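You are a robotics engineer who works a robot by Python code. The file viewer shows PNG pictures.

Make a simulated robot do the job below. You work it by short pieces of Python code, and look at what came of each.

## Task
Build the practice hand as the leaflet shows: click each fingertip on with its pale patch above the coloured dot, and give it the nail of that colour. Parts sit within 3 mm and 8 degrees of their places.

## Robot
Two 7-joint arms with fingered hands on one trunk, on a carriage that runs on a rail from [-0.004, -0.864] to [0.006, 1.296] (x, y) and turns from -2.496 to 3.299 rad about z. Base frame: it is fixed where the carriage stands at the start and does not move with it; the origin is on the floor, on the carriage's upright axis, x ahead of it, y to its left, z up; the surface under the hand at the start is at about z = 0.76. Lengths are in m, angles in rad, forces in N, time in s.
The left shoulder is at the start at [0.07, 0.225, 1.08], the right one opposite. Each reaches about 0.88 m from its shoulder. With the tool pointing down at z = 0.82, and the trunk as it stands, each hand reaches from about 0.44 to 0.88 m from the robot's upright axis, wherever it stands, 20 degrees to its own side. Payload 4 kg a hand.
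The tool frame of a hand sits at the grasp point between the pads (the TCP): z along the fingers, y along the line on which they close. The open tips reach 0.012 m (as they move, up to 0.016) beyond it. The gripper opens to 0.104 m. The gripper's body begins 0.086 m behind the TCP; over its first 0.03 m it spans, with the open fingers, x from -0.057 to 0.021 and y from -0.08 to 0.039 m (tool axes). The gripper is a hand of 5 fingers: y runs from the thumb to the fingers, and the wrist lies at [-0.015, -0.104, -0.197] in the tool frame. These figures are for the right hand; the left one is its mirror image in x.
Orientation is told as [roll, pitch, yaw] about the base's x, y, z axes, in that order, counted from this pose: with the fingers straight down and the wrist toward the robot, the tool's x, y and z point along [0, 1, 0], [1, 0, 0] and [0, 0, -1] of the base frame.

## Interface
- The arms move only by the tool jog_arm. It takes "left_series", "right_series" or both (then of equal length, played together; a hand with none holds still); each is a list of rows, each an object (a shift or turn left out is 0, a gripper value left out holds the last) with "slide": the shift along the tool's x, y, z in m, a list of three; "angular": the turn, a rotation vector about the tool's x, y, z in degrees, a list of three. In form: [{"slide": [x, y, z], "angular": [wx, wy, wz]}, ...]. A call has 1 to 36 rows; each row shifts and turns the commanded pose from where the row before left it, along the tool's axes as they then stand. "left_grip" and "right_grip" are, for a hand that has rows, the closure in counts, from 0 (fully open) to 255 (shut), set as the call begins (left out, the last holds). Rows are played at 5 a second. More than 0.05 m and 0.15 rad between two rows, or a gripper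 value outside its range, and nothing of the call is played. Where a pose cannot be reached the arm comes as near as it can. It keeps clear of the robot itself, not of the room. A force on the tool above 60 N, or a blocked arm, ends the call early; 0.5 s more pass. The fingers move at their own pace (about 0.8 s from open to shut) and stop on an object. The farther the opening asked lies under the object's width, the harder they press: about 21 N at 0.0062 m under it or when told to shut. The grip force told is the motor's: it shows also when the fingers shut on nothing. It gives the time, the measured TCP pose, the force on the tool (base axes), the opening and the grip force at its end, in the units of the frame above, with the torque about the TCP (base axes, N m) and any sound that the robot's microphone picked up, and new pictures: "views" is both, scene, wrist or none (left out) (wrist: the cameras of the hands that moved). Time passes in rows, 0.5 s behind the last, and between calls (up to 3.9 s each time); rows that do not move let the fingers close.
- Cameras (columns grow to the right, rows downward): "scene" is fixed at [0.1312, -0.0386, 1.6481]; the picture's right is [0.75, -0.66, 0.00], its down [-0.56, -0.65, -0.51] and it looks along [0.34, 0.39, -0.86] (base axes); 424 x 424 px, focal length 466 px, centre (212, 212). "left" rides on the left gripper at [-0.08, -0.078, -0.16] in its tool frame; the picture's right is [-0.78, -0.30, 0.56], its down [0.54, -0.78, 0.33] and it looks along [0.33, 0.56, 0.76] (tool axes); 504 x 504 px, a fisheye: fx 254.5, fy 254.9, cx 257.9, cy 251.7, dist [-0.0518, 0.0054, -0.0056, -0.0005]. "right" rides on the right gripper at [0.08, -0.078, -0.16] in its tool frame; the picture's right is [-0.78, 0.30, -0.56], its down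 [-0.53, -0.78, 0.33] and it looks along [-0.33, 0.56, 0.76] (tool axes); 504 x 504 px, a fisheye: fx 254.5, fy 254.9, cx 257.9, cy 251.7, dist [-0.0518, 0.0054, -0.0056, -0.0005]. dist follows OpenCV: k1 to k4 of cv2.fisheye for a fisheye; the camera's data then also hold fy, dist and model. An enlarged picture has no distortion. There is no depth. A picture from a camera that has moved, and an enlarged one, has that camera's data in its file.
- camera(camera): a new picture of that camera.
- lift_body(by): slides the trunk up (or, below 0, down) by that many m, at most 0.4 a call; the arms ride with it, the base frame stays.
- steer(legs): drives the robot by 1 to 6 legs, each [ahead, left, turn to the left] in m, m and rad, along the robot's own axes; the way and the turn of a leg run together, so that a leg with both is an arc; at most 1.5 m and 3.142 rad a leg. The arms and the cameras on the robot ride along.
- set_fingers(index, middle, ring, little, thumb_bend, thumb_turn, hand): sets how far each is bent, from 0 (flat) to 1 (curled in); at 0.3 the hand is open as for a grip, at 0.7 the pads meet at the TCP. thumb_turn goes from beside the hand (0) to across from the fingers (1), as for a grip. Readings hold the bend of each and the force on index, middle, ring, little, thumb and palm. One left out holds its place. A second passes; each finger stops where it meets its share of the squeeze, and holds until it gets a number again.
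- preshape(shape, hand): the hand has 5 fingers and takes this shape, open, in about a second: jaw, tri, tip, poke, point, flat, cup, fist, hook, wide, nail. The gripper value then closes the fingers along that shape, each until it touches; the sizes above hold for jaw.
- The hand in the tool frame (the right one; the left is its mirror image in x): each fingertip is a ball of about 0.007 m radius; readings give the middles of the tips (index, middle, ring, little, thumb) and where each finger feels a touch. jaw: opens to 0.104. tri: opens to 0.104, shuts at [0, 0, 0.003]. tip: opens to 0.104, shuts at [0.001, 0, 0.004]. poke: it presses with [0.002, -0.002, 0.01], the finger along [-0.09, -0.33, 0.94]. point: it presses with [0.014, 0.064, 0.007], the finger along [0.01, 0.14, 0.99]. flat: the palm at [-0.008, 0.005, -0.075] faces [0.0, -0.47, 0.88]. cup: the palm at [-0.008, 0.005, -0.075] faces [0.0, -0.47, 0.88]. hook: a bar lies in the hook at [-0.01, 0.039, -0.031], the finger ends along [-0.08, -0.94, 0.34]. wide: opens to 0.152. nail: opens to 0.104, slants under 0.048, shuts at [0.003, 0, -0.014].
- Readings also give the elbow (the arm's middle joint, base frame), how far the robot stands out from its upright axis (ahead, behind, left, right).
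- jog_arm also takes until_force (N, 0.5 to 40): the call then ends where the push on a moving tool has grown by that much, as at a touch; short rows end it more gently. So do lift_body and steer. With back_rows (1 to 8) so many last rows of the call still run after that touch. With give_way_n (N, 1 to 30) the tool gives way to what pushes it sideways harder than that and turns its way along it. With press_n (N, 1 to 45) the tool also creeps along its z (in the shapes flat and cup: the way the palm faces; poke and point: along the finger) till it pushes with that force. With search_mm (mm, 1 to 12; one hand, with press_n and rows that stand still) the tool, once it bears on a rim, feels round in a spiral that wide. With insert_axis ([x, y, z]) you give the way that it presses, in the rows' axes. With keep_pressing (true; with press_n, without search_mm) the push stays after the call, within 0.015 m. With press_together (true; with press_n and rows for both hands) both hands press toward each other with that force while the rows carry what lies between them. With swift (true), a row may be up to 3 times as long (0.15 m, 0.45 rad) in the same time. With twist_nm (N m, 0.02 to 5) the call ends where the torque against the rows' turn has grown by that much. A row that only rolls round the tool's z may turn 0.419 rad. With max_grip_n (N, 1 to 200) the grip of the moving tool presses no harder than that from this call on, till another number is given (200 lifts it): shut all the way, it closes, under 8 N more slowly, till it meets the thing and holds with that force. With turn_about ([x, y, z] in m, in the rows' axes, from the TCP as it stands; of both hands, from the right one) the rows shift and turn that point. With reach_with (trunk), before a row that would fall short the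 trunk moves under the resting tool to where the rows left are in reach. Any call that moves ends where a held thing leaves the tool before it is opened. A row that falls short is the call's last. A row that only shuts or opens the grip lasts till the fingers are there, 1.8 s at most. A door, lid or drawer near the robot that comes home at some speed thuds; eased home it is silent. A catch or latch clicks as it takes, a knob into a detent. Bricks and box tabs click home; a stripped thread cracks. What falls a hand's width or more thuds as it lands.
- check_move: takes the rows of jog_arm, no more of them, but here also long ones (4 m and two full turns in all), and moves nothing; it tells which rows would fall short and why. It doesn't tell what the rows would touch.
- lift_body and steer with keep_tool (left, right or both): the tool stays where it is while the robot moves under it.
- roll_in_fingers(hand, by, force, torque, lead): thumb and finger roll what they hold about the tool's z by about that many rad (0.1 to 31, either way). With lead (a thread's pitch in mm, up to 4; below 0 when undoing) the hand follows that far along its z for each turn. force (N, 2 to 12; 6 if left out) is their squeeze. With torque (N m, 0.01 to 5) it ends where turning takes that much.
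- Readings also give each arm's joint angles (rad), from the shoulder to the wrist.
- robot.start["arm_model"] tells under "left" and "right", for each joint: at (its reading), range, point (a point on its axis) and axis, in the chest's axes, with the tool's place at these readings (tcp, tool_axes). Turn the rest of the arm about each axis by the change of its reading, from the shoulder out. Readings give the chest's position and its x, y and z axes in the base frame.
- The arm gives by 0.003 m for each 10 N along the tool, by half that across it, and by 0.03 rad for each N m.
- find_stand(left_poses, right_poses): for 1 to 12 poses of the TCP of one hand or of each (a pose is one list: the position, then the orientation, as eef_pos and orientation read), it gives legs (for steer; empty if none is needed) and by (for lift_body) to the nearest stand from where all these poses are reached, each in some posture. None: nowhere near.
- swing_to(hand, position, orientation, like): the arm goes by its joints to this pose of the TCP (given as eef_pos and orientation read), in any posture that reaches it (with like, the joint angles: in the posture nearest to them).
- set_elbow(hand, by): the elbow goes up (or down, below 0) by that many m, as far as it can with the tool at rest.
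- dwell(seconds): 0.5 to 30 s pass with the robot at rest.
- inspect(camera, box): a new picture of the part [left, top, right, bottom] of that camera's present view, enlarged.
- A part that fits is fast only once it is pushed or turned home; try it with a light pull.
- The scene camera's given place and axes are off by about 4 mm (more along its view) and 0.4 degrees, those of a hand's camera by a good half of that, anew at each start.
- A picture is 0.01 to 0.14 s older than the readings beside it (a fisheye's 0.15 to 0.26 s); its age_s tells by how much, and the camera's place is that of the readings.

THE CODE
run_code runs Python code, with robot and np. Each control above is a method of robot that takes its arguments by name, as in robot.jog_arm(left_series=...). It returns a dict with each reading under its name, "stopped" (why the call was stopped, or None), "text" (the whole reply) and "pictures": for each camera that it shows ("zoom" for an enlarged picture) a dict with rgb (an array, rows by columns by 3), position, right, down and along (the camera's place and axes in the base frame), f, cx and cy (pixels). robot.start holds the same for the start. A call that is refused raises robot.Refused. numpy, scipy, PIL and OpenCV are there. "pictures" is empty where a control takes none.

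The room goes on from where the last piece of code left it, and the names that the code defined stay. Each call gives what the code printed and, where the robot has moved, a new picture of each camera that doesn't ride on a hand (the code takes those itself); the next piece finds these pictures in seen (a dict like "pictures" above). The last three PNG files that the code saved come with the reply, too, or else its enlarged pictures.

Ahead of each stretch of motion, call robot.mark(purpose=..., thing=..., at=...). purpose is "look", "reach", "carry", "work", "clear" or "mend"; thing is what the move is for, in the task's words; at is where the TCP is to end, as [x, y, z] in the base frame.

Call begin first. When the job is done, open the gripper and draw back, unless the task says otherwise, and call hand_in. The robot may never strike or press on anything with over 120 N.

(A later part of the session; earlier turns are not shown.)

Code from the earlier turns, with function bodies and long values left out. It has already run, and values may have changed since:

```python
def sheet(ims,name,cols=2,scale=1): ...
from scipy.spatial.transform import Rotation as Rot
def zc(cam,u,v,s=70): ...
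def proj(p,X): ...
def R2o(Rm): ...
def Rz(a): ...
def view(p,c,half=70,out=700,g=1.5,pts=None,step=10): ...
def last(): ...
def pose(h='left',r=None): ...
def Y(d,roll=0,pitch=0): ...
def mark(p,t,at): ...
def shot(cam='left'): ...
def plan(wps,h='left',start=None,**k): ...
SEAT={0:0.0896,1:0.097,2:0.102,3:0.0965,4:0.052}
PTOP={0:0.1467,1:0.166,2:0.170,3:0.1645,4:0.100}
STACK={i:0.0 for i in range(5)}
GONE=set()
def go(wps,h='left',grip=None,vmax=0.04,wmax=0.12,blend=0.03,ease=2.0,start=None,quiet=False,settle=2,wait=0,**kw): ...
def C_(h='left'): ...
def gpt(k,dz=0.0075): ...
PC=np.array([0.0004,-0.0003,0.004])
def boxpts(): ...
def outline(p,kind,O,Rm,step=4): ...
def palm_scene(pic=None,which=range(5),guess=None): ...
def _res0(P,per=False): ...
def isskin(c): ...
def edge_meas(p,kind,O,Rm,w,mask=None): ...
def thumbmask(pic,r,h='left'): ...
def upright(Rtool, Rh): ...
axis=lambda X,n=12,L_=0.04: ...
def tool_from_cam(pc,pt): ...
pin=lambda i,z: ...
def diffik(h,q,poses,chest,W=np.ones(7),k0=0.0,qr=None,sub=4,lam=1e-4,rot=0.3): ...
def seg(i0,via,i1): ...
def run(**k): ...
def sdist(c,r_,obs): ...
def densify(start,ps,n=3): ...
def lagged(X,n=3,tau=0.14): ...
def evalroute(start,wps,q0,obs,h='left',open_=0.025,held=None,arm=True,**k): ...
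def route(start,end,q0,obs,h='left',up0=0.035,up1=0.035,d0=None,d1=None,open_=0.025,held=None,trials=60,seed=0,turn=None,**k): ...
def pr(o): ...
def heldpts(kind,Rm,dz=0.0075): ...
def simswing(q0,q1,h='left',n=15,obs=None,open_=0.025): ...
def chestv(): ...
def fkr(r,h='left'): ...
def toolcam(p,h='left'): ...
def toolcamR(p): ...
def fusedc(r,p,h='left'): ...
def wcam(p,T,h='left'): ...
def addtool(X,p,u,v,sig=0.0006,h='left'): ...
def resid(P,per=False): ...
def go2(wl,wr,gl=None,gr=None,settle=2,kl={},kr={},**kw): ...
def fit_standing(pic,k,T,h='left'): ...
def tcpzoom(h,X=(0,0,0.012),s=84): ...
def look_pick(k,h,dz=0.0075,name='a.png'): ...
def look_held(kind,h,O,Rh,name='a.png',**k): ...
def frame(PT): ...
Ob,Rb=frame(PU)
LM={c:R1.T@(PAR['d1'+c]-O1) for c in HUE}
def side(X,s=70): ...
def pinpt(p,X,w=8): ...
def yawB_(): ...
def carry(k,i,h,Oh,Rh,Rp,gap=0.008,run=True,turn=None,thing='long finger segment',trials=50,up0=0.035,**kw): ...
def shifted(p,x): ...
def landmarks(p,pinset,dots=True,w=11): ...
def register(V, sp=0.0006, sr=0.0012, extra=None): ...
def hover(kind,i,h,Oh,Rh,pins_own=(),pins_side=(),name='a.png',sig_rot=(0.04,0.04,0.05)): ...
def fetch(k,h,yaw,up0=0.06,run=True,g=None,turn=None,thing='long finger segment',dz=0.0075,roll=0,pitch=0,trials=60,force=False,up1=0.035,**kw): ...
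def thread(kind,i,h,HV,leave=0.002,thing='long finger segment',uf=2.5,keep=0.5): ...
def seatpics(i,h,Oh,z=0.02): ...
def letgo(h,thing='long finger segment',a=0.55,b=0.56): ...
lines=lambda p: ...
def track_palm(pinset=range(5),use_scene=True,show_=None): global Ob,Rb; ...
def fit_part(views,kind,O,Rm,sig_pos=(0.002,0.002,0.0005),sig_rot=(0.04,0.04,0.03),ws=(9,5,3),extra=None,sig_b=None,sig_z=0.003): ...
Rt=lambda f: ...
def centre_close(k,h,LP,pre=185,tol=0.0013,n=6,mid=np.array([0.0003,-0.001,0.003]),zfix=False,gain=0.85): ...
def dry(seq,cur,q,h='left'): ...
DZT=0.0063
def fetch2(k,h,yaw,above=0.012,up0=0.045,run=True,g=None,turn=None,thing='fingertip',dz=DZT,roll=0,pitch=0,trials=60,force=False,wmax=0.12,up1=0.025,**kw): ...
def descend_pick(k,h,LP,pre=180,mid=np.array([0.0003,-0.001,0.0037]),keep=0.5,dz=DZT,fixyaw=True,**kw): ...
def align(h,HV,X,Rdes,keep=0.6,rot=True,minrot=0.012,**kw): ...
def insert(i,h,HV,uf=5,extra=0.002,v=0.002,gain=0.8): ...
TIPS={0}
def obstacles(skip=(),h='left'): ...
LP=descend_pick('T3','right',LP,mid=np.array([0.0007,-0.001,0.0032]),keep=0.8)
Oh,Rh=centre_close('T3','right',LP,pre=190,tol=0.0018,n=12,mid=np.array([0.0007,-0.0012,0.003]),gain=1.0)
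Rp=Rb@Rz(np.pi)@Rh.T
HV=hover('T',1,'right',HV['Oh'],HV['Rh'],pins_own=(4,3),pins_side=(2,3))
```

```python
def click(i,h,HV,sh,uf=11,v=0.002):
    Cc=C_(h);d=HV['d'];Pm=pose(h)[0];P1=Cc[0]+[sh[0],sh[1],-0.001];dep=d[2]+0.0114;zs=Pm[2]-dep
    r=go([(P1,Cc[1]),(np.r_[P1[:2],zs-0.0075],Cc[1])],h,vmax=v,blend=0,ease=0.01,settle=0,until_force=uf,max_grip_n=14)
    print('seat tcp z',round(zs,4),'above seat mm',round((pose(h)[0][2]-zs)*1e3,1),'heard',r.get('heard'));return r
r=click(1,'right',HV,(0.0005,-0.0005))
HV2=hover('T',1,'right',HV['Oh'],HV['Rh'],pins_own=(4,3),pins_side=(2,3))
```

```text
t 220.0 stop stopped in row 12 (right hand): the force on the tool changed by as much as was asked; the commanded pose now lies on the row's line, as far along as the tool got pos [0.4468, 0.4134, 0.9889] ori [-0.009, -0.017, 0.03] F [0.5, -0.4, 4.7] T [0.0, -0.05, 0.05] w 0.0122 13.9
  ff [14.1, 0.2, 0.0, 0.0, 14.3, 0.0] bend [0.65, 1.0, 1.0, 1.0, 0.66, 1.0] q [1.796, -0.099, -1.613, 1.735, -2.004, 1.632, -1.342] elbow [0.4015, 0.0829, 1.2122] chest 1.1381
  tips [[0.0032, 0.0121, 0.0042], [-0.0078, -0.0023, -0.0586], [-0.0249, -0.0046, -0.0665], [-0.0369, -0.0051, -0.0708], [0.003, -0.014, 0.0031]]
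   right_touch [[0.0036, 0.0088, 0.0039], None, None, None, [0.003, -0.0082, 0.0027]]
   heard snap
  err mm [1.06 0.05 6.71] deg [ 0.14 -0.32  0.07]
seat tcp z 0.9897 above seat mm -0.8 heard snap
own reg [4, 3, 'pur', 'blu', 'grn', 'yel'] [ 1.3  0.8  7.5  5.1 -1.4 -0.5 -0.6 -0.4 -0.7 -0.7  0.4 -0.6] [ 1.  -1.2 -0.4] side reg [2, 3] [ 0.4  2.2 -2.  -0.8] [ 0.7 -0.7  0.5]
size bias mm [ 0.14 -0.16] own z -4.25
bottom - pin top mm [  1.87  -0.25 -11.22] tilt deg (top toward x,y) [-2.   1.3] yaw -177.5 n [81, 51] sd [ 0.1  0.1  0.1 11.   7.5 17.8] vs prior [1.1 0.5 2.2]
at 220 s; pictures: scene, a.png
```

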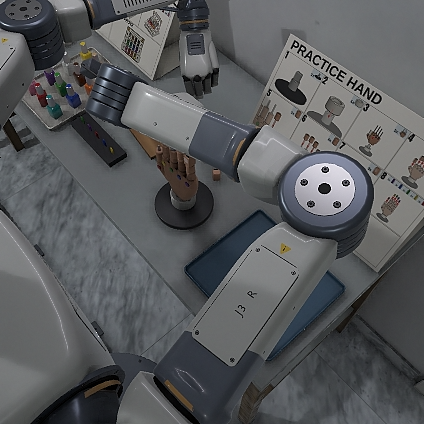

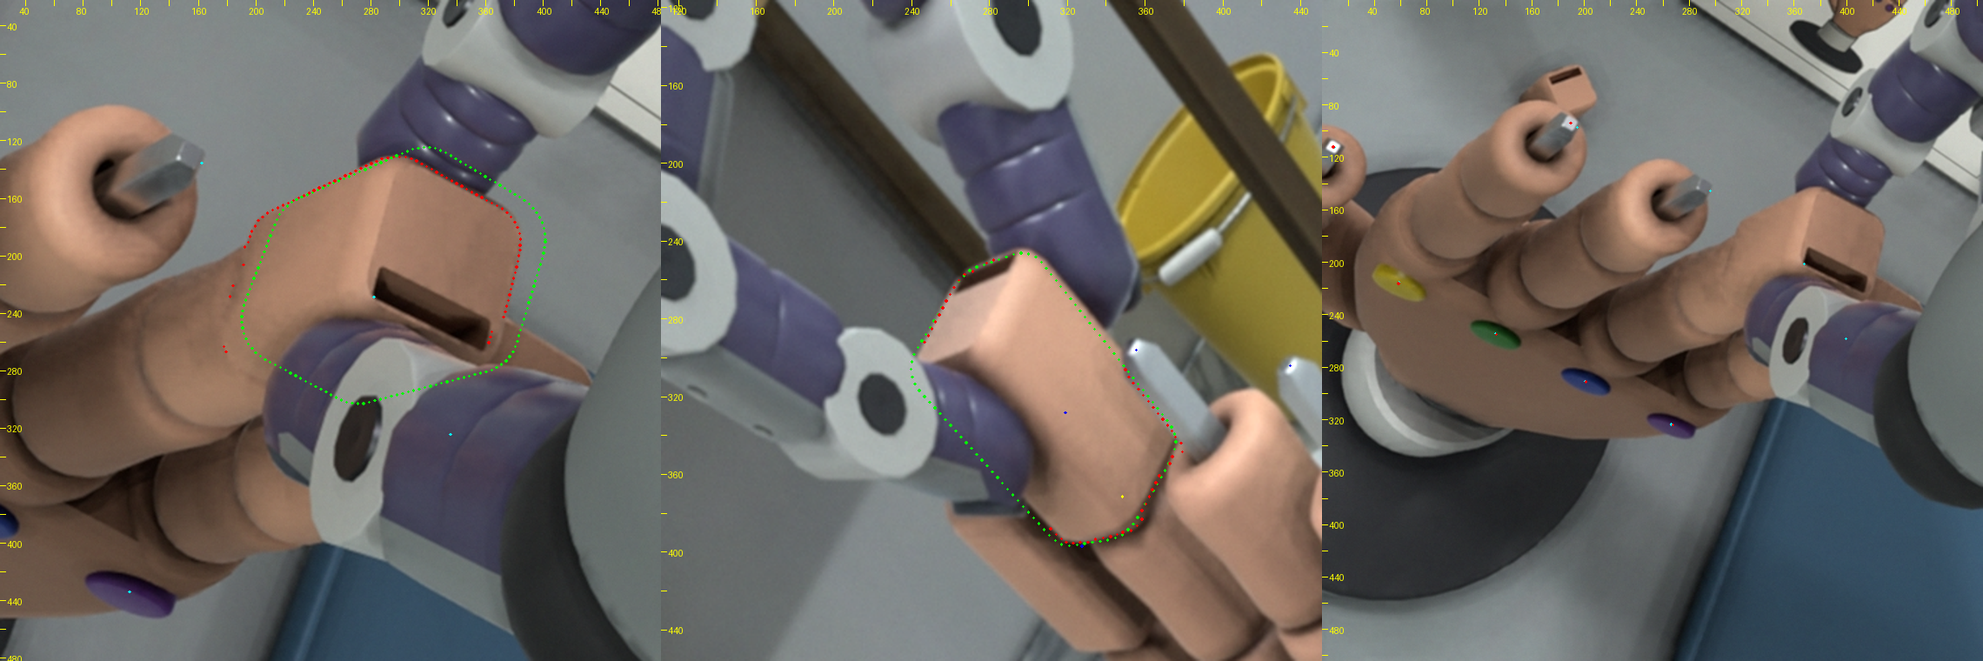

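```python
def tug(h,up=0.0034):
    Cc=C_(h);z0=pose(h)[0][2];r=go([(Cc[0]+[0,0,up],Cc[1])],h,vmax=0.002,blend=0,ease=0.01,settle=3,quiet=True)
    print('pull',r[h+'_mean force'],'rose mm',round((pose(h)[0][2]-z0)*1e3,1),r.get('heard'));return r
r=tug('right')
TIPS.add(1);STACK[1]=PTOP[1]-SEAT[1]-0.0112+0.027
w=fetch2('T4','right',-225.2,run=False,up0=0.03,turn=-1,wmax=0.145)
rows,ps_=plan(w,'right',start=C_('right'),vmax=0.04,wmax=0.145,blend=0.03,ease=3)
print(len(rows),robot.check_move(right_series=rows)['text'][:300])
print(np.round(np.array(diffik('right',last()['right_joint angles'],ps_,chestv(),sub=2))[::2],2))
```

```text
pull [-0.22, -0.33, -1.31] rose mm 2.2 None
n 30 len 0.37 slack 0.6 hand (np.float64(19.3), 'tip0', 45, 4.0) arm (np.float64(126.3), 'otherarm') qm 0.12 err 0.167 elbow [ 0.39 -0.09  1.17] q [ 1.67  0.41 -1.96  2.19 -2.21  0.73 -2.88] [[0.447, 0.413, 1.022], [0.465, 0.257, 0.949], [0.525, 0.223, 0.883], [0.525, 0.223, 0.801]]
30 right hand would fall short: row 18, 19, 20, 21, 22, 23, 24, 25, 26, 27 (row 18: joint 7 at its end (1 is at the shoulder); short by 0.003 m and 0.087 rad; another posture of the arm reaches the last pose; with reach_with the robot looks for a place from which the rows are in reach)
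right fingertips
[[ 1.8  -0.11 -1.6   1.72 -1.98  1.65 -1.33]
 [ 1.83 -0.08 -1.58  1.74 -1.94  1.74 -1.24]
 [ 1.78  0.09 -1.65  1.91 -1.97  1.77 -1.11]
 [ 1.74  0.25 -1.72  2.03 -2.03  1.75 -1.06]
 [ 1.74  0.36 -1.75  2.1  -2.13  1.55 -1.32]
 [ 1.73  0.46 -1.77  2.12 -2.18  1.33 -1.61]
 [ 1.73  0.55 -1.79  2.1  -2.15  1.09 -1.94]
 [ 1.73  0.61 -1.82  2.04 -1.99  0.87 -2.35]
 [ 1.72  0.63 -1.84  1.94 -1.69  0.73 -2.88]
 [ 1.79  0.58 -1.96  2.01 -1.79  0.62 -2.88]
 [ 1.79  0.55 -1.96  2.08 -1.91  0.63 -2.88]
 [ 1.79  0.5  -1.96  2.15 -2.02  0.65 -2.88]
 [ 1.79  0.45 -1.96  2.22 -2.12  0.66 -2.88]
 [ 1.67  0.42 -1.96  2.22 -2.27  0.71 -2.88]
 [ 1.67  0.42 -1.96  2.2  -2.22  0.73 -2.88]]
at 222 s; pictures: scene
```

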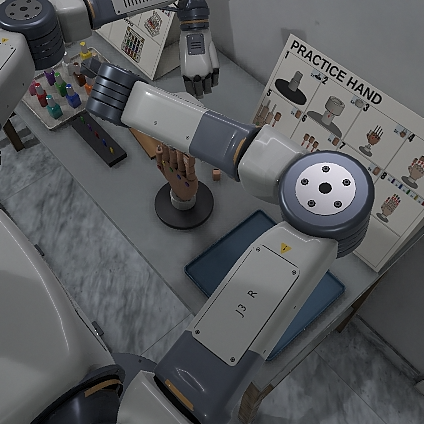

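```python
ps=side(Ob+Rb@LM[2]+[0,0,-0.012],90);print({i:np.round(pinpt(ps,Ob+Rb@LM[i],11)-proj(ps,Ob+Rb@LM[i]),1) for i in(2,3)},'1 mm up is',np.round(proj(ps,Ob+Rb@LM[2]+[0,0,.001])-proj(ps,Ob+Rb@LM[2]),1))
view(ps,(252,252),200,900,pts=[(proj(ps,np.array([Ob+Rb@LM[i] for i in(2,3)])),'red')]).save('a.png')
def via(h,pts,yaws,end,obs,open_=0.025,held=None,wmax=0.14,show=True):
    Cc=C_(h);w=[(np.array(p_,float),Y(y_)) for p_,y_ in zip(pts,yaws)]+[end]
    o=evalroute(Cc,w,last()[h+'_joint angles'],obs,h,open_,held,True,vmax=0.04,wmax=wmax,ease=3);print(pr(o))
    rows,ps_=plan(w,h,start=Cc,vmax=0.04,wmax=wmax,blend=0.03,ease=3)
    if show and len(rows)<=36: print(len(rows),robot.check_move(**{h+'_series':rows})['text'][:200])
    if show: print(np.round(np.array(diffik(h,last()[h+'_joint angles'],ps_,chestv(),sub=2))[::3],2))
    return w,o
Rg=Y(-225.2);Pg=gpt('T4',DZT)-Rg@PC+[0,0,0.012]
w,o=via('right',[(0.447,0.413,1.022),(0.475,0.32,0.99),(0.505,0.25,0.90),(0.524,0.223,0.83)],[0,-50,-140,-220],(Pg,Rg),obstacles(('T4',),'right'))
```

```text
{2: array([ 7.7, -2.5]), 3: array([ 9.6, -1.1])} 1 mm up is [-2.7 -3.2]
n 32 len 0.35 slack -1.1 hand (np.float64(20.9), 'tip0', 45, 7.0) arm (np.float64(86.8), 'leaflet') qm 0.00 err 0.000 elbow [ 0.4  -0.06  1.09] q [ 1.44  0.32 -1.81  1.18 -0.9   1.28  1.45]
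32 every row is in reach
right fingertips at the last pose, as now bent (base frame): [[0.514, 0.23, 0.797], [0.531, 0.228, 0.859], [0.545, 0.238, 0.867], [0.554, 0.246, 0.872], [0.531, 0.211, 0.798]]
[[ 1.8  -0.1  -1.6   1.73 -1.98  1.64 -1.35]
 [ 1.83 -0.09 -1.58  1.7  -1.91  1.78 -1.17]
 [ 1.79 -0.08 -1.61  1.64 -1.83  1.96 -0.85]
 [ 1.8  -0.08 -1.7   1.53 -1.65  2.   -0.53]
 [ 1.79 -0.11 -1.8   1.37 -1.44  2.   -0.24]
 [ 1.73 -0.1  -1.84  1.22 -1.29  2.01  0.05]
 [ 1.66 -0.05 -1.84  1.09 -1.16  1.98  0.33]
 [ 1.59  0.01 -1.83  1.02 -1.05  1.9   0.63]
 [ 1.54  0.1  -1.8   1.02 -0.95  1.75  0.93]
 [ 1.5   0.23 -1.79  1.1  -0.9   1.53  1.23]
 [ 1.45  0.32 -1.8   1.18 -0.9   1.3   1.44]]
at 222 s; pictures: scene, a.png
```

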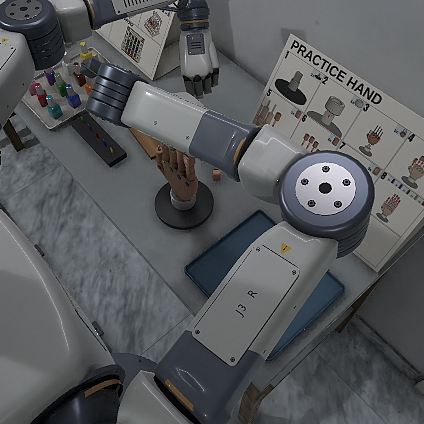

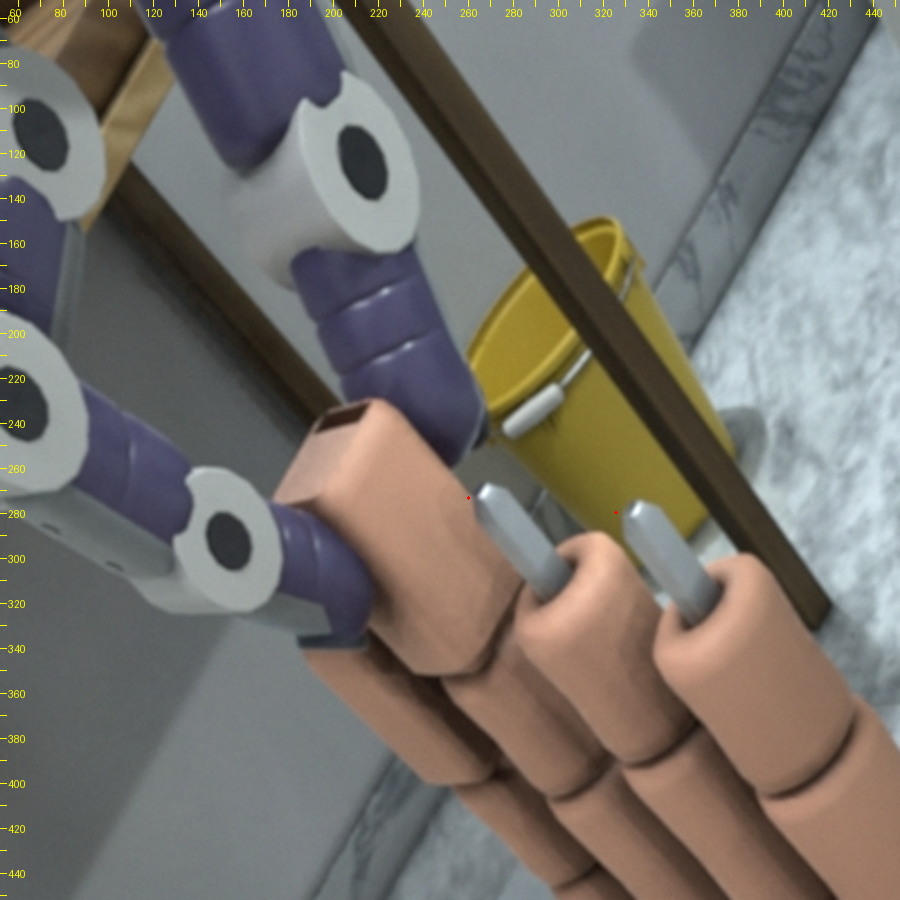

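```python
mark('reach','fingertip',Pg-[0,0,0.012]);r=go(w,'right',grip=168,wait=2,settle=2,vmax=0.04,wmax=0.14,ease=3)
LP=look_pick('T4','right',dz=DZT)
track_palm(pinset=(2,3,4),show_='b.png')
```

```text
t 229.8 stop None pos [0.5242, 0.2245, 0.8019] ori [0.004, 0.001, 2.356] F [0.2, 0.7, 0.2] T [0.01, -0.01, 0.0] w 0.0359 0.0
  ff [0.0, 0.0, 0.1, 0.0, 0.1, 0.0] bend [0.55, 0.93, 0.95, 0.96, 0.57, 1.0] q [1.454, 0.321, -1.817, 1.176, -0.89, 1.283, 1.452] elbow [0.3951, -0.0611, 1.097] chest 1.1375
  tips [[-0.0003, 0.0247, 0.0034], [-0.009, -0.0037, -0.0478], [-0.0254, -0.0079, -0.0559], [-0.0368, -0.0085, -0.0621], [-0.0004, -0.0263, 0.0034]]
   right_mean force [0.2, -0.25, -0.41]
  err mm [-0.57  1.16  0.81] deg [-0.2   0.12  0.19]
T4 world [0.526  0.2223 0.7645] vs map [ 1.3 -0.6] (coarse [ 0.   0.1 -0.1] ) grasp pt in tool [ 0.0003 -0.0031  0.0167] tips mid [-0.0003 -0.0008  0.0034] yaw -45.77871447233624
palm moved [0.1  0.28] [-0.03  0.03 -0.42] pins [[-0.1, 0.3], [0.1, 0.4], [0.3, 0.4], [0.4, 0.4], [0.6, 0.3]] yaw 0.59
  res [{2: [0.5, -0.1], 3: [0.9, 0.1], 4: [-0.8, 0.7], 'pur': [0.1, 0.2], 'blu': [0.1, 0.1], 'grn': [-0.3, 0.2], 'yel': [0.0, -0.2], 'red': [0.1, -0.6]}, {2: [0.1, -0.1], 3: [0.7, -0.3]}, {4: [1.9, 0.7]}]
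at 230 s; pictures: scene, a.png, b.png
```

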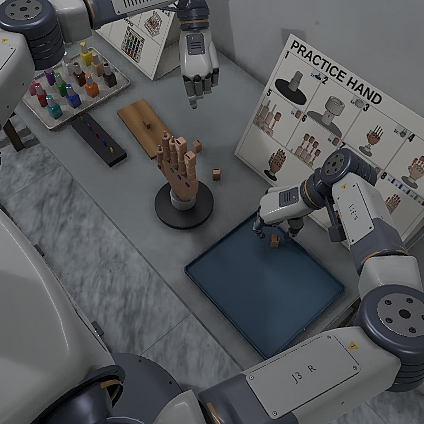

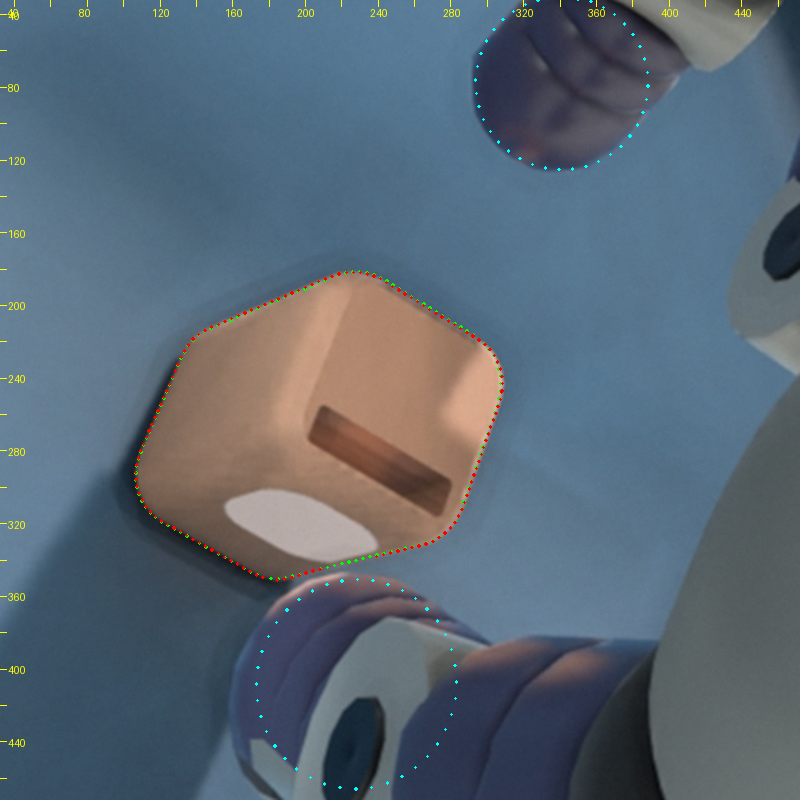

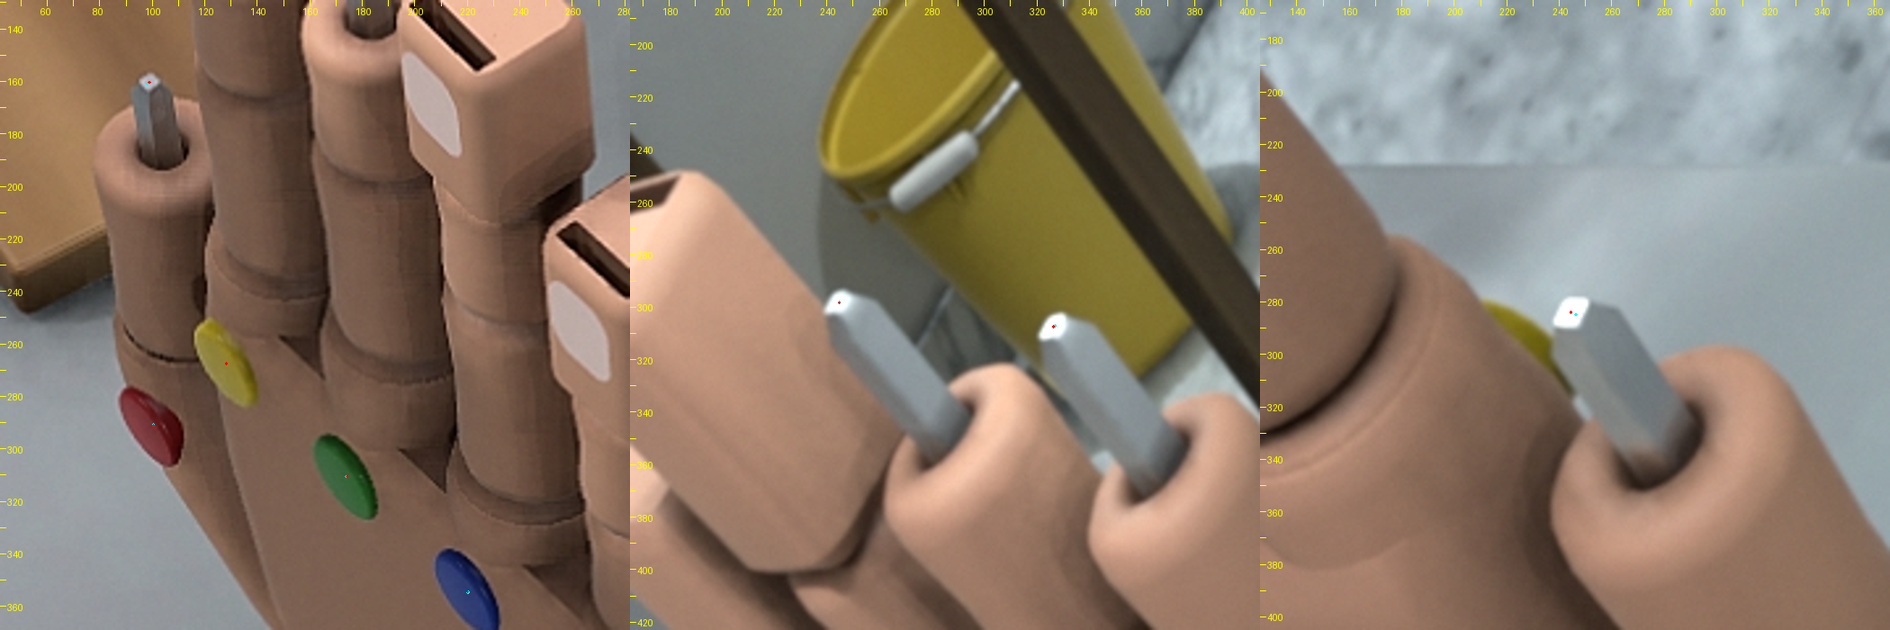

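```python
LP=descend_pick('T4','right',LP,mid=np.array([0.0007,-0.001,0.0032]),keep=0.6)
Oh,Rh=centre_close('T4','right',LP,pre=190,tol=0.002,n=12,mid=np.array([0.0007,-0.0012,0.003]),gain=1.0)
print('patch dir in tool',Rh[:,0],'axis',Rh[:,2])
Rp=Rb@Rz(np.pi)@Rh.T;print(np.degrees(R2o(Rp)));GONE.add('T4')
Ph=Ob+Rb@LM[2]+[0,0,0.007]-Rp@Oh;held=np.array([Oh+Rh[:,2]*z for z in(0.009,0.018)])
w,o=via('right',[(0.525,0.223,0.825),(0.505,0.25,0.91),(0.478,0.32,1.005),(Ph[0],Ph[1],1.048)],[-222,-140,-55,-3],(Ph,Rp),obstacles((),'right'),open_=0.015,held=held)
```

```text
yaw error deg 0.7
t 230.7 stop None pos [0.5261, 0.2223, 0.788] ori [0.004, 0.001, 2.357] F [-0.3, 0.7, 0.0] T [-0.02, 0.01, -0.03] w 0.0332 0.1
  ff [0.0, 0.0, 0.0, 0.0, 0.1, 0.0] bend [0.58, 0.93, 0.95, 0.96, 0.58, 1.0] q [1.429, 0.312, -1.82, 1.15, -0.897, 1.278, 1.428] elbow [0.3963, -0.0584, 1.0866] chest 1.1375
  tips [[0.0008, 0.023, 0.0039], [-0.0092, -0.0031, -0.0469], [-0.025, -0.0065, -0.0552], [-0.0368, -0.0079, -0.0612], [-0.0001, -0.0237, 0.003]]
  err mm [0.8  0.68 0.08] deg [-0.2   0.12  0.25]
T4 world [0.5266 0.2225 0.7644] vs map [ 1.9 -0.4] (coarse [ 0.1 -0.  -0. ] ) grasp pt in tool [-0.0006 -0.001   0.0027] tips mid [ 0.0003 -0.0003  0.0034] yaw -45.770201260891255
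t 232.7 stop None pos [0.5262, 0.2223, 0.7879] ori [0.004, 0.001, 2.357] F [-0.3, 0.7, 0.5] T [0.0, 0.01, 0.02] w 0.0173 12.3
  ff [10.1, 0.0, 0.0, 0.1, 10.1, 0.0] bend [0.66, 0.97, 0.99, 1.0, 0.64, 1.0] q [1.429, 0.312, -1.82, 1.15, -0.899, 1.276, 1.428] elbow [0.3963, -0.0584, 1.0866] chest 1.1374
  tips [[0.0021, 0.0127, 0.0033], [-0.0092, -0.0034, -0.054], [-0.0252, -0.0077, -0.0613], [-0.0362, -0.0078, -0.0673], [-0.0002, -0.0133, 0.0022]]
   right_mean force [-0.02, 0.02, -0.01]
   right_touch [[0.0012, 0.0091, 0.0036], None, None, None, [0.0001, -0.0078, 0.0025]]
held [ 0.0007 -0.0009  0.0229] moved [ 1.3  0.1 -0.5] turn [ 0.8  1.3 -1.1] sd [0.0002 0.0002 0.0004 0.0099 0.009  0.014 ]
patch dir in tool [-0.0048 -0.9999 -0.0123] axis [-0.0197  0.0123 -0.9997]
[-1.1189 -0.8501  0.3248]
n 33 len 0.40 slack 2.3 hand (np.float64(18.5), 'tip1', 98, 28.0) arm (np.float64(82.7), 'leaflet') qm 0.00 err 0.000 elbow [0.38 0.11 1.27] q [ 1.98 -0.19 -1.7   1.62 -1.82  1.52 -1.32]
33 every row is in reach
right fingertips at the last pose, as now bent (base frame): [[0.459, 0.44, 1.012], [0.443, 0.43, 1.069], [0.439, 0.414, 1.076], [0.437, 0.403, 1.082], [0.433, 0.438, 1.012]]
[[ 1.43  0.32 -1.82  1.16 -0.9   1.28  1.43]
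 [ 1.5   0.25 -1.8   1.12 -0.89  1.48  1.28]
 [ 1.54  0.13 -1.8   1.03 -0.93  1.71  0.99]
 [ 1.59  0.03 -1.82  1.01 -1.01  1.88  0.7 ]
 [ 1.65 -0.03 -1.83  1.08 -1.12  1.98  0.41]
 [ 1.75 -0.1  -1.86  1.17 -1.21  2.    0.12]
 [ 1.83 -0.12 -1.84  1.3  -1.34  2.   -0.17]
 [ 1.91 -0.12 -1.8   1.45 -1.47  1.94 -0.45]
 [ 1.97 -0.12 -1.75  1.56 -1.59  1.85 -0.74]
 [ 2.01 -0.16 -1.69  1.59 -1.69  1.72 -1.04]
 [ 2.01 -0.18 -1.65  1.6  -1.78  1.56 -1.32]]
at 233 s; pictures: scene, a.png, b.png
```

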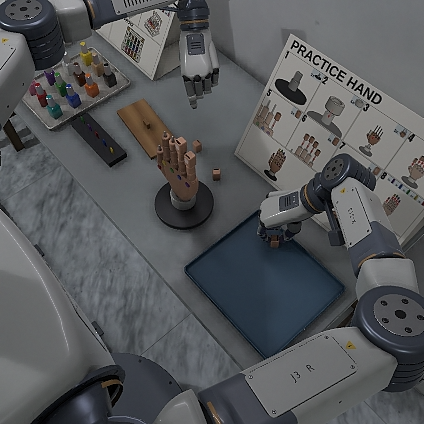

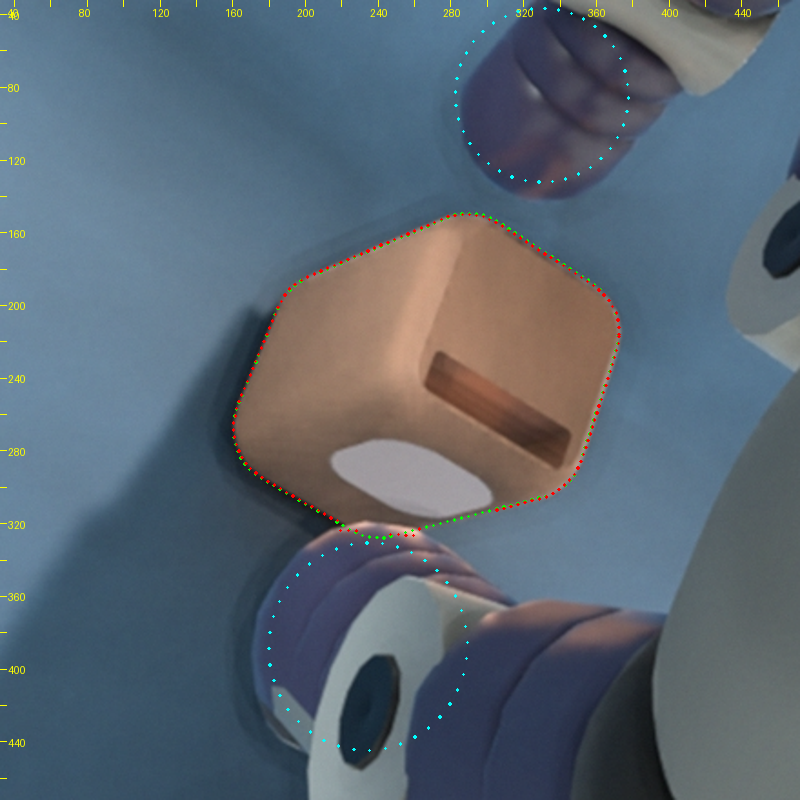

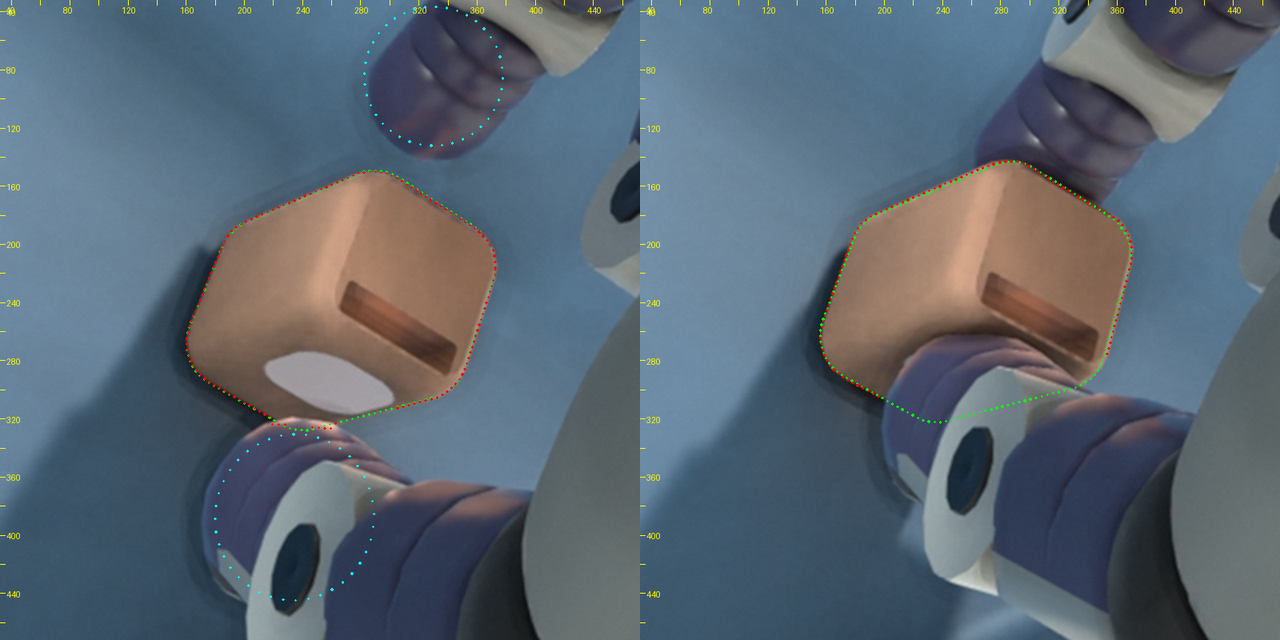

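```python
Dk=Rot.from_rotvec(np.radians([0,1.6,1.7])).as_matrix();Rp2=Dk@Rp;Ph2=Ob+Rb@LM[2]+[0,0,0.007]-Rp@Oh+[-0.0003,0,0]
w[-1]=(Ph2,Rp2);w[-2]=(np.r_[Ph2[:2],1.048],Y(-1))
mark('carry','fingertip',Ph2-[0,0,0.018]);r=go(w,'right',vmax=0.04,wmax=0.14,ease=3)
HV=hover('T',2,'right',Oh,Rh,pins_own=(4,),pins_side=(2,3))
```

```text
t 239.8 stop None pos [0.4458, 0.4373, 1.0143] ori [-0.019, 0.008, 0.033] F [-0.4, 0.1, -0.5] T [0.01, 0.03, 0.01] w 0.0173 11.3
  ff [10.1, 0.0, 0.0, 0.0, 10.2, 0.0] bend [0.65, 1.0, 1.0, 1.0, 0.64, 1.0] q [1.904, -0.166, -1.632, 1.628, -1.873, 1.574, -1.377] elbow [0.3871, 0.1051, 1.2472] chest 1.1391
  tips [[0.0012, 0.0138, 0.0027], [-0.0097, -0.0024, -0.0591], [-0.0269, -0.0034, -0.0649], [-0.037, -0.0051, -0.0703], [-0.0002, -0.0133, 0.0022]]
   right_mean force [-0.2, -0.05, 0.17]
   right_touch [[0.0003, 0.0087, 0.0027], None, None, None, [-0.0005, -0.0079, 0.0019]]
  err mm [-0.37  0.02  0.12] deg [ 0.01 -0.29 -0.13]
own reg [4, 'pur', 'blu', 'grn', 'yel', 'red'] [ 0.1  2.8 -0.8 -1.  -0.  -0.5 -0.7 -0.8  0.9  0.2  3.2  0. ] [ 1.  -0.3 -0.3] side reg [2, 3] [-1.4  0.4  1.  -0.2] [ 0.5 -0.1 -0.1]
size bias mm [0.02 0.11] own z -1.08
bottom - pin top mm [-0.24 -1.04  7.55] tilt deg (top toward x,y) [0.6 1. ] yaw -178.3 n [109, 61] sd [ 0.1  0.1  0.1  7.3  6.7 12.9] vs prior [ 0.  -0.5  1.4]
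at 240 s; pictures: scene, a.png
```

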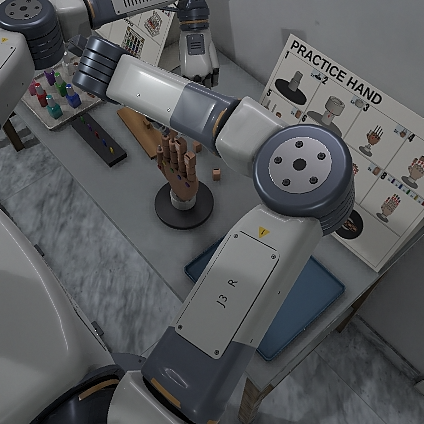

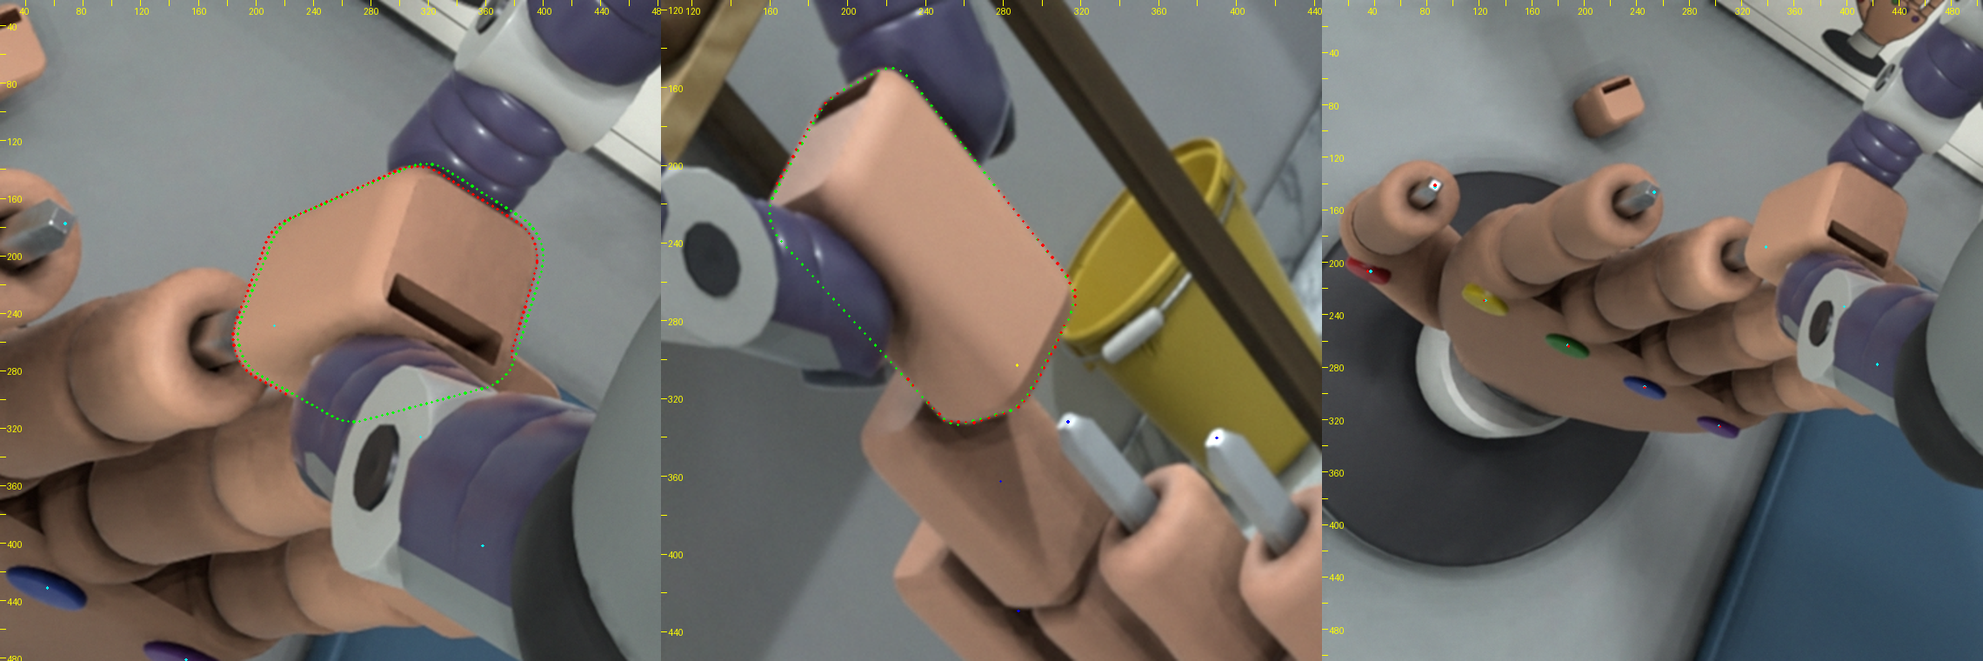

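```python
mark('work','fingertip',pose('right')[0]-[0,0,0.019])
r=click(2,'right',HV,(0.0,0.0013),uf=10.5)
HV2=hover('T',2,'right',HV['Oh'],HV['Rh'],pins_own=(4,),pins_side=(3,))
```

```text
t 243.0 stop None pos [0.4465, 0.4375, 0.9928] ori [-0.015, 0.0, 0.03] F [1.2, -1.1, 9.8] T [0.02, -0.03, 0.01] w 0.0166 14.2
  ff [12.9, 0.0, 0.1, 0.0, 12.4, 0.0] bend [0.65, 1.0, 1.0, 1.0, 0.64, 1.0] q [1.817, -0.171, -1.623, 1.637, -1.96, 1.607, -1.368] elbow [0.3924, 0.1081, 1.2193] chest 1.1402
  tips [[0.0012, 0.0138, 0.0027], [-0.0097, -0.0024, -0.0591], [-0.0269, -0.0034, -0.0649], [-0.037, -0.0051, -0.0703], [0.0011, -0.0131, 0.002]]
   right_touch [[0.0005, 0.0095, 0.0032], None, None, None, [0.0012, -0.0079, 0.002]]
   heard snap
  err mm [ 0.33 -1.08  4.95] deg [ 0.25 -0.74 -0.31]
seat tcp z 0.9954 above seat mm -2.6 heard snap
own reg [4, 'pur', 'blu', 'grn', 'yel'] [ 0.8  1.5 -1.3 -0.6 -0.2 -0.4 -0.4 -0.8  0.5 -0.1] [ 1.1 -0.7 -0.3] side reg [3] [-0.6  0.1] [ 0.9 -0.9  0.8]
size bias mm [ 0.1  -0.07] own z -2.9
bottom - pin top mm [  0.64  -0.12 -11.52] tilt deg (top toward x,y) [-0.7  1.4] yaw -178.7 n [84, 57] sd [ 0.1  0.1  0.1  8.2  9.9 13.2] vs prior [0.4 0.1 2.5]
at 243 s; pictures: scene, a.png
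```

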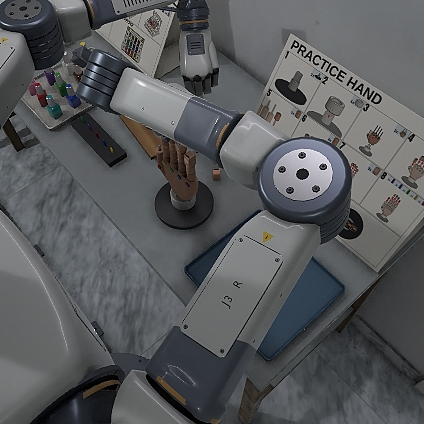

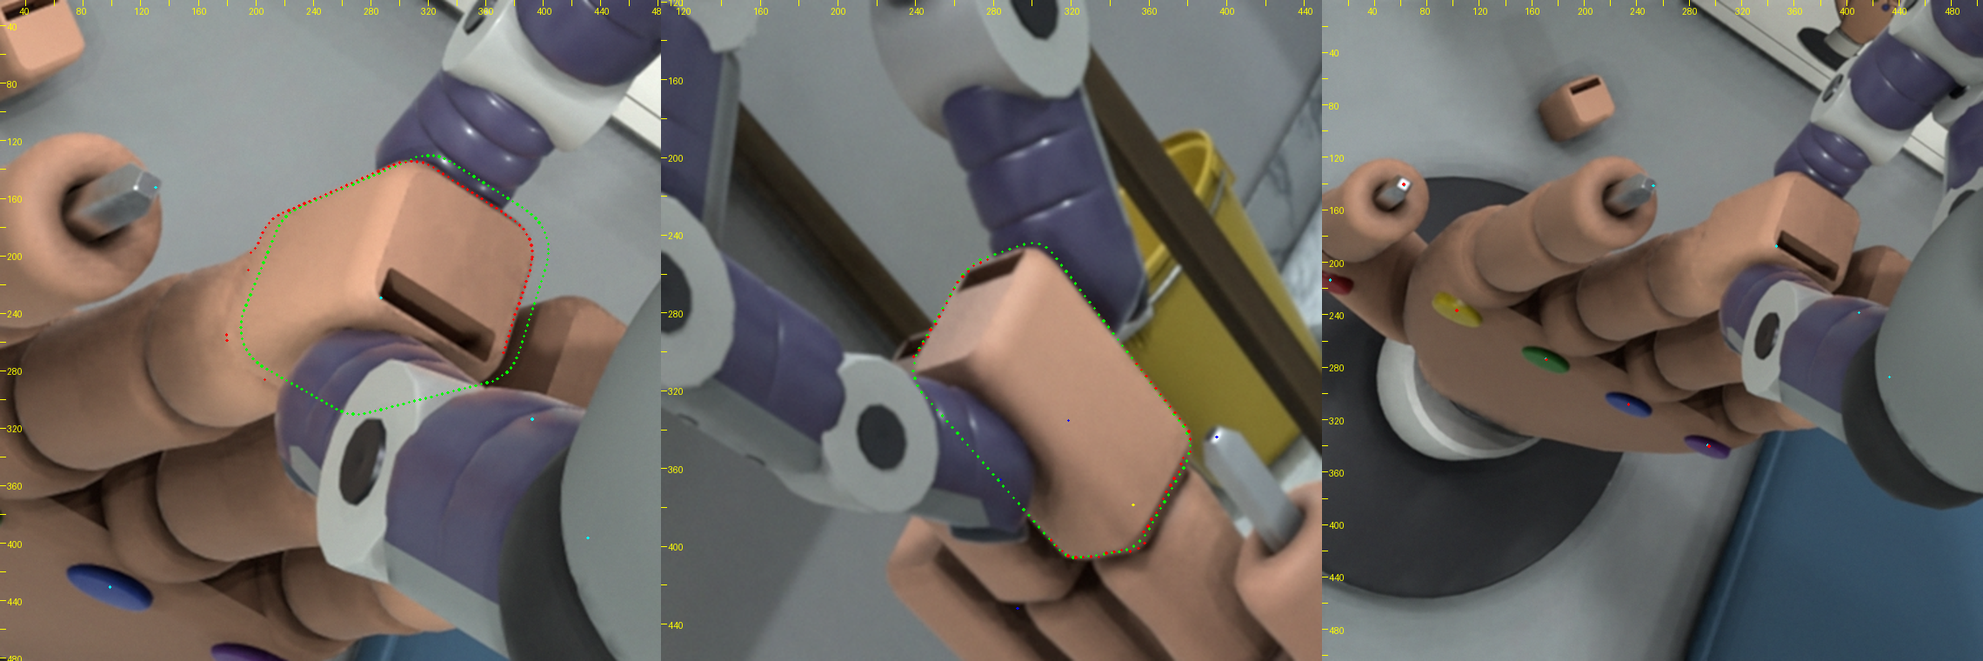

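```python
r=tug('right',0.0068)
TIPS.add(2);STACK[2]=PTOP[2]-SEAT[2]-0.0114+0.027
CAMT={'right':np.array([0.08,-0.078,-0.16]),'left':np.array([-0.08,-0.078,-0.16])};CAX=np.array([[-0.78,0.30,-0.56],[-0.53,-0.78,0.33],[-0.33,0.56,0.76]])
def fishuv(Pt,Rt_,X):
    d=CAX@(Rt_.T@(X-Pt)-CAMT['right']);th=np.arccos(d[2]/np.linalg.norm(d));return np.round(np.array([258,252])+254.5*th*(1-0.0518*th*th)*d[:2]/np.linalg.norm(d[:2]))
TG=[np.array([0.442,0.39,0.975]),np.array([0.442,0.437,1.01]),np.array([0.441,0.489,0.925]),np.array([0.405,0.70,0.8])]
for cam in[(0.358,0.225,1.055)]:
  for yaw,roll,pitch in[(65,0,0),(55,0,0),(55,0,-15),(45,0,-20),(45,0,15),(45,-15,-15),(45,15,-15)]:
    Rk=Y(yaw,roll,pitch);Pk=np.array(cam)-Rk@CAMT['right']
    w,o=route(C_('right'),(Pk,Rk),last()['right_joint angles'],obstacles((),'right'),'right',up0=0.03,up1=0.0,trials=15,vmax=0.04,ease=3)
    print(yaw,roll,pitch,np.round(Pk,3),pr(o),[fishuv(Pk,Rk,X).tolist() for X in TG])
```

```text
pull [0.12, -0.2, -1.31] rose mm 0.3 None
65 0 0 [0.463 0.262 0.895] n 15 len 0.38 slack 0.7 hand (np.float64(8.4), 'tip2', 45, 1.5) arm (np.float64(112.3), 'otherarm') qm 0.22 err 0.000 elbow [ 0.36 -0.15  1.13] q [ 1.54  0.61 -1.68  2.01 -1.87  0.85 -2.78] [[279.0, 102.0], [297.0, 51.0], [242.0, 86.0], [192.0, 76.0]]
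55 0 0 [0.468 0.243 0.895] n 13 len 0.33 slack 0.7 hand (np.float64(8.5), 'tip2', 45, 1.5) arm (np.float64(112.5), 'otherarm') qm 0.23 err 0.000 elbow [ 0.35 -0.16  1.13] q [ 1.53  0.66 -1.68  2.07 -2.01  0.9  -2.55] [[245.0, 79.0], [258.0, 28.0], [206.0, 68.0], [155.0, 65.0]]
55 0 -15 [0.49  0.275 0.921] n 13 len 0.25 slack 0.7 hand (np.float64(8.2), 'tip2', 45, 1.5) arm (np.float64(112.4), 'otherarm') qm 0.23 err 0.000 elbow [ 0.35 -0.17  1.14] q [ 1.59  0.67 -1.78  2.09 -2.29  0.64 -2.31] [[202.0, 129.0], [215.0, 75.0], [165.0, 119.0], [117.0, 116.0]]
45 0 -20 [0.505 0.259 0.931] n 12 len 0.26 slack 0.7 hand (np.float64(8.2), 'tip2', 45, 1.5) arm (np.float64(112.3), 'otherarm') qm 0.23 err 0.000 elbow [ 0.34 -0.18  1.14] q [ 1.59  0.71 -1.79  2.15 -2.57  0.73 -1.99] [[154.0, 129.0], [163.0, 73.0], [116.0, 123.0], [69.0, 126.0]]
45 0 15 [0.439 0.192 0.88 ] n 13 len 0.34 slack 0.5 hand (np.float64(20.5), 'tip1', 60, 4.5) arm (np.float64(112.4), 'otherarm') qm 0.23 err 0.000 elbow [ 0.35 -0.17  1.13] q [ 1.56  0.67 -1.7   2.09 -1.9   1.16 -2.43] [[251.0, 14.0], [257.0, -33.0], [208.0, 8.0], [153.0, 14.0]]
45 -15 -15 [0.52  0.219 0.946] n 12 len 0.31 slack 0.7 hand (np.float64(8.2), 'tip2', 45, 1.5) arm (np.float64(112.0), 'otherarm') qm 0.23 err 0.000 elbow [ 0.34 -0.17  1.18] q [ 1.73  0.69 -1.86  2.2  -2.54  0.95 -2.06] [[147.0, 76.0], [171.0, 24.0], [112.0, 65.0], [66.0, 63.0]]
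45 15 -15 [0.469 0.285 0.906] n 13 len 0.29 slack 0.7 hand (np.float64(8.2), 'tip2', 45, 1.5) arm (np.float64(112.4), 'otherarm') qm 0.23 err 0.000 elbow [ 0.34 -0.18  1.1 ] q [ 1.43  0.71 -1.68  2.1  -2.29  0.61 -2.16] [[195.0, 142.0], [192.0, 87.0], [156.0, 142.0], [108.0, 152.0]]
at 244 s; pictures: scene
```

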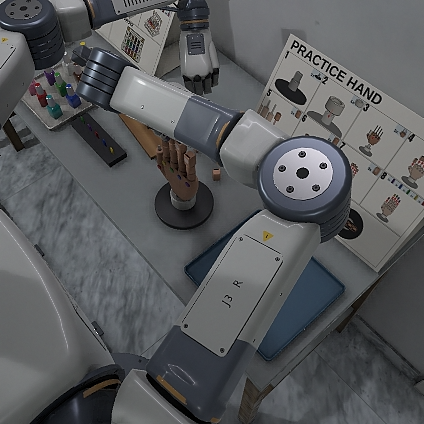

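```python
Rk=Y(55,0,-15);Pk=np.array([0.358,0.225,1.055])-Rk@CAMT['right']
w,o=route(C_('right'),(Pk,Rk),last()['right_joint angles'],obstacles((),'right'),'right',up0=0.03,up1=0.0,trials=40,vmax=0.04,ease=3);print(pr(o),np.round([x[0] for x in w],3).tolist())
assert o['slack']>-0.003
mark('clear','fingertip',Pk);r=go(w,'right',grip=168,wait=3,vmax=0.04,ease=3,settle=3)
track_palm(pinset=(3,4))
FR=shot('right');TR=fusedc(last(),FR,'right');fr=wcam(FR,TR,'right')
zr=zc('right',*proj(fr,np.array([0.445,0.44,0.95])),170);pzr=wcam(zr,TR,'right')
LMw=np.array([Ob+Rb@LM[k] for k in LM])
sheet([view(FR,(252,252),252,800),view(zr,(252,252),252,800,pts=[(proj(pzr,LMw),'cyan')])],'a.png',2,1)
```

```text
n 13 len 0.26 slack 0.7 hand (np.float64(8.3), 'tip2', 45, 1.5) arm (np.float64(112.5), 'otherarm') qm 0.23 err 0.000 elbow [ 0.35 -0.17  1.14] q [ 1.58  0.67 -1.77  2.09 -2.28  0.64 -2.32] [[0.446, 0.439, 1.029], [0.458, 0.305, 0.989], [0.49, 0.275, 0.974], [0.49, 0.275, 0.921]]
t 249.0 stop None pos [0.4892, 0.275, 0.921] ori [0.001, -0.259, 0.958] F [-0.7, -0.2, -0.4] T [0.05, -0.02, 0.01] w 0.0358 0.1
  ff [0.0, 0.1, 0.1, 0.0, 0.0, 0.0] bend [0.56, 0.93, 0.95, 0.96, 0.57, 1.0] q [1.564, 0.677, -1.745, 2.093, -2.274, 0.66, -2.339] elbow [0.3473, -0.1686, 1.1362] chest 1.1395
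  tips [[0.0002, 0.025, 0.0034], [-0.0094, -0.0044, -0.0478], [-0.0238, -0.0075, -0.0553], [-0.0368, -0.008, -0.0622], [-0.0005, -0.0257, 0.0032]]
   right_mean force [0.09, 0.17, -0.25]
  err mm [-1.3   0.25  0.36] deg [-0.1   0.14 -0.1 ]
palm moved [-0.13  0.06] [-0.01  0.19  0.38] pins [[0.6, 0.1], [0.5, 0.1], [0.4, 0.1], [0.2, 0.1], [-0.2, 0.1]] yaw 0.97
  res [{3: [2.4, -0.8], 4: [-0.2, 0.6], 'pur': [0.2, 0.3], 'blu': [0.1, 0.1], 'grn': [-0.2, 0.0], 'yel': [0.3, -0.2], 'red': [0.1, -0.4]}, {3: [3.6, -0.5]}, {4: [5.8, 0.1]}]
at 249 s; pictures: scene, a.png
```

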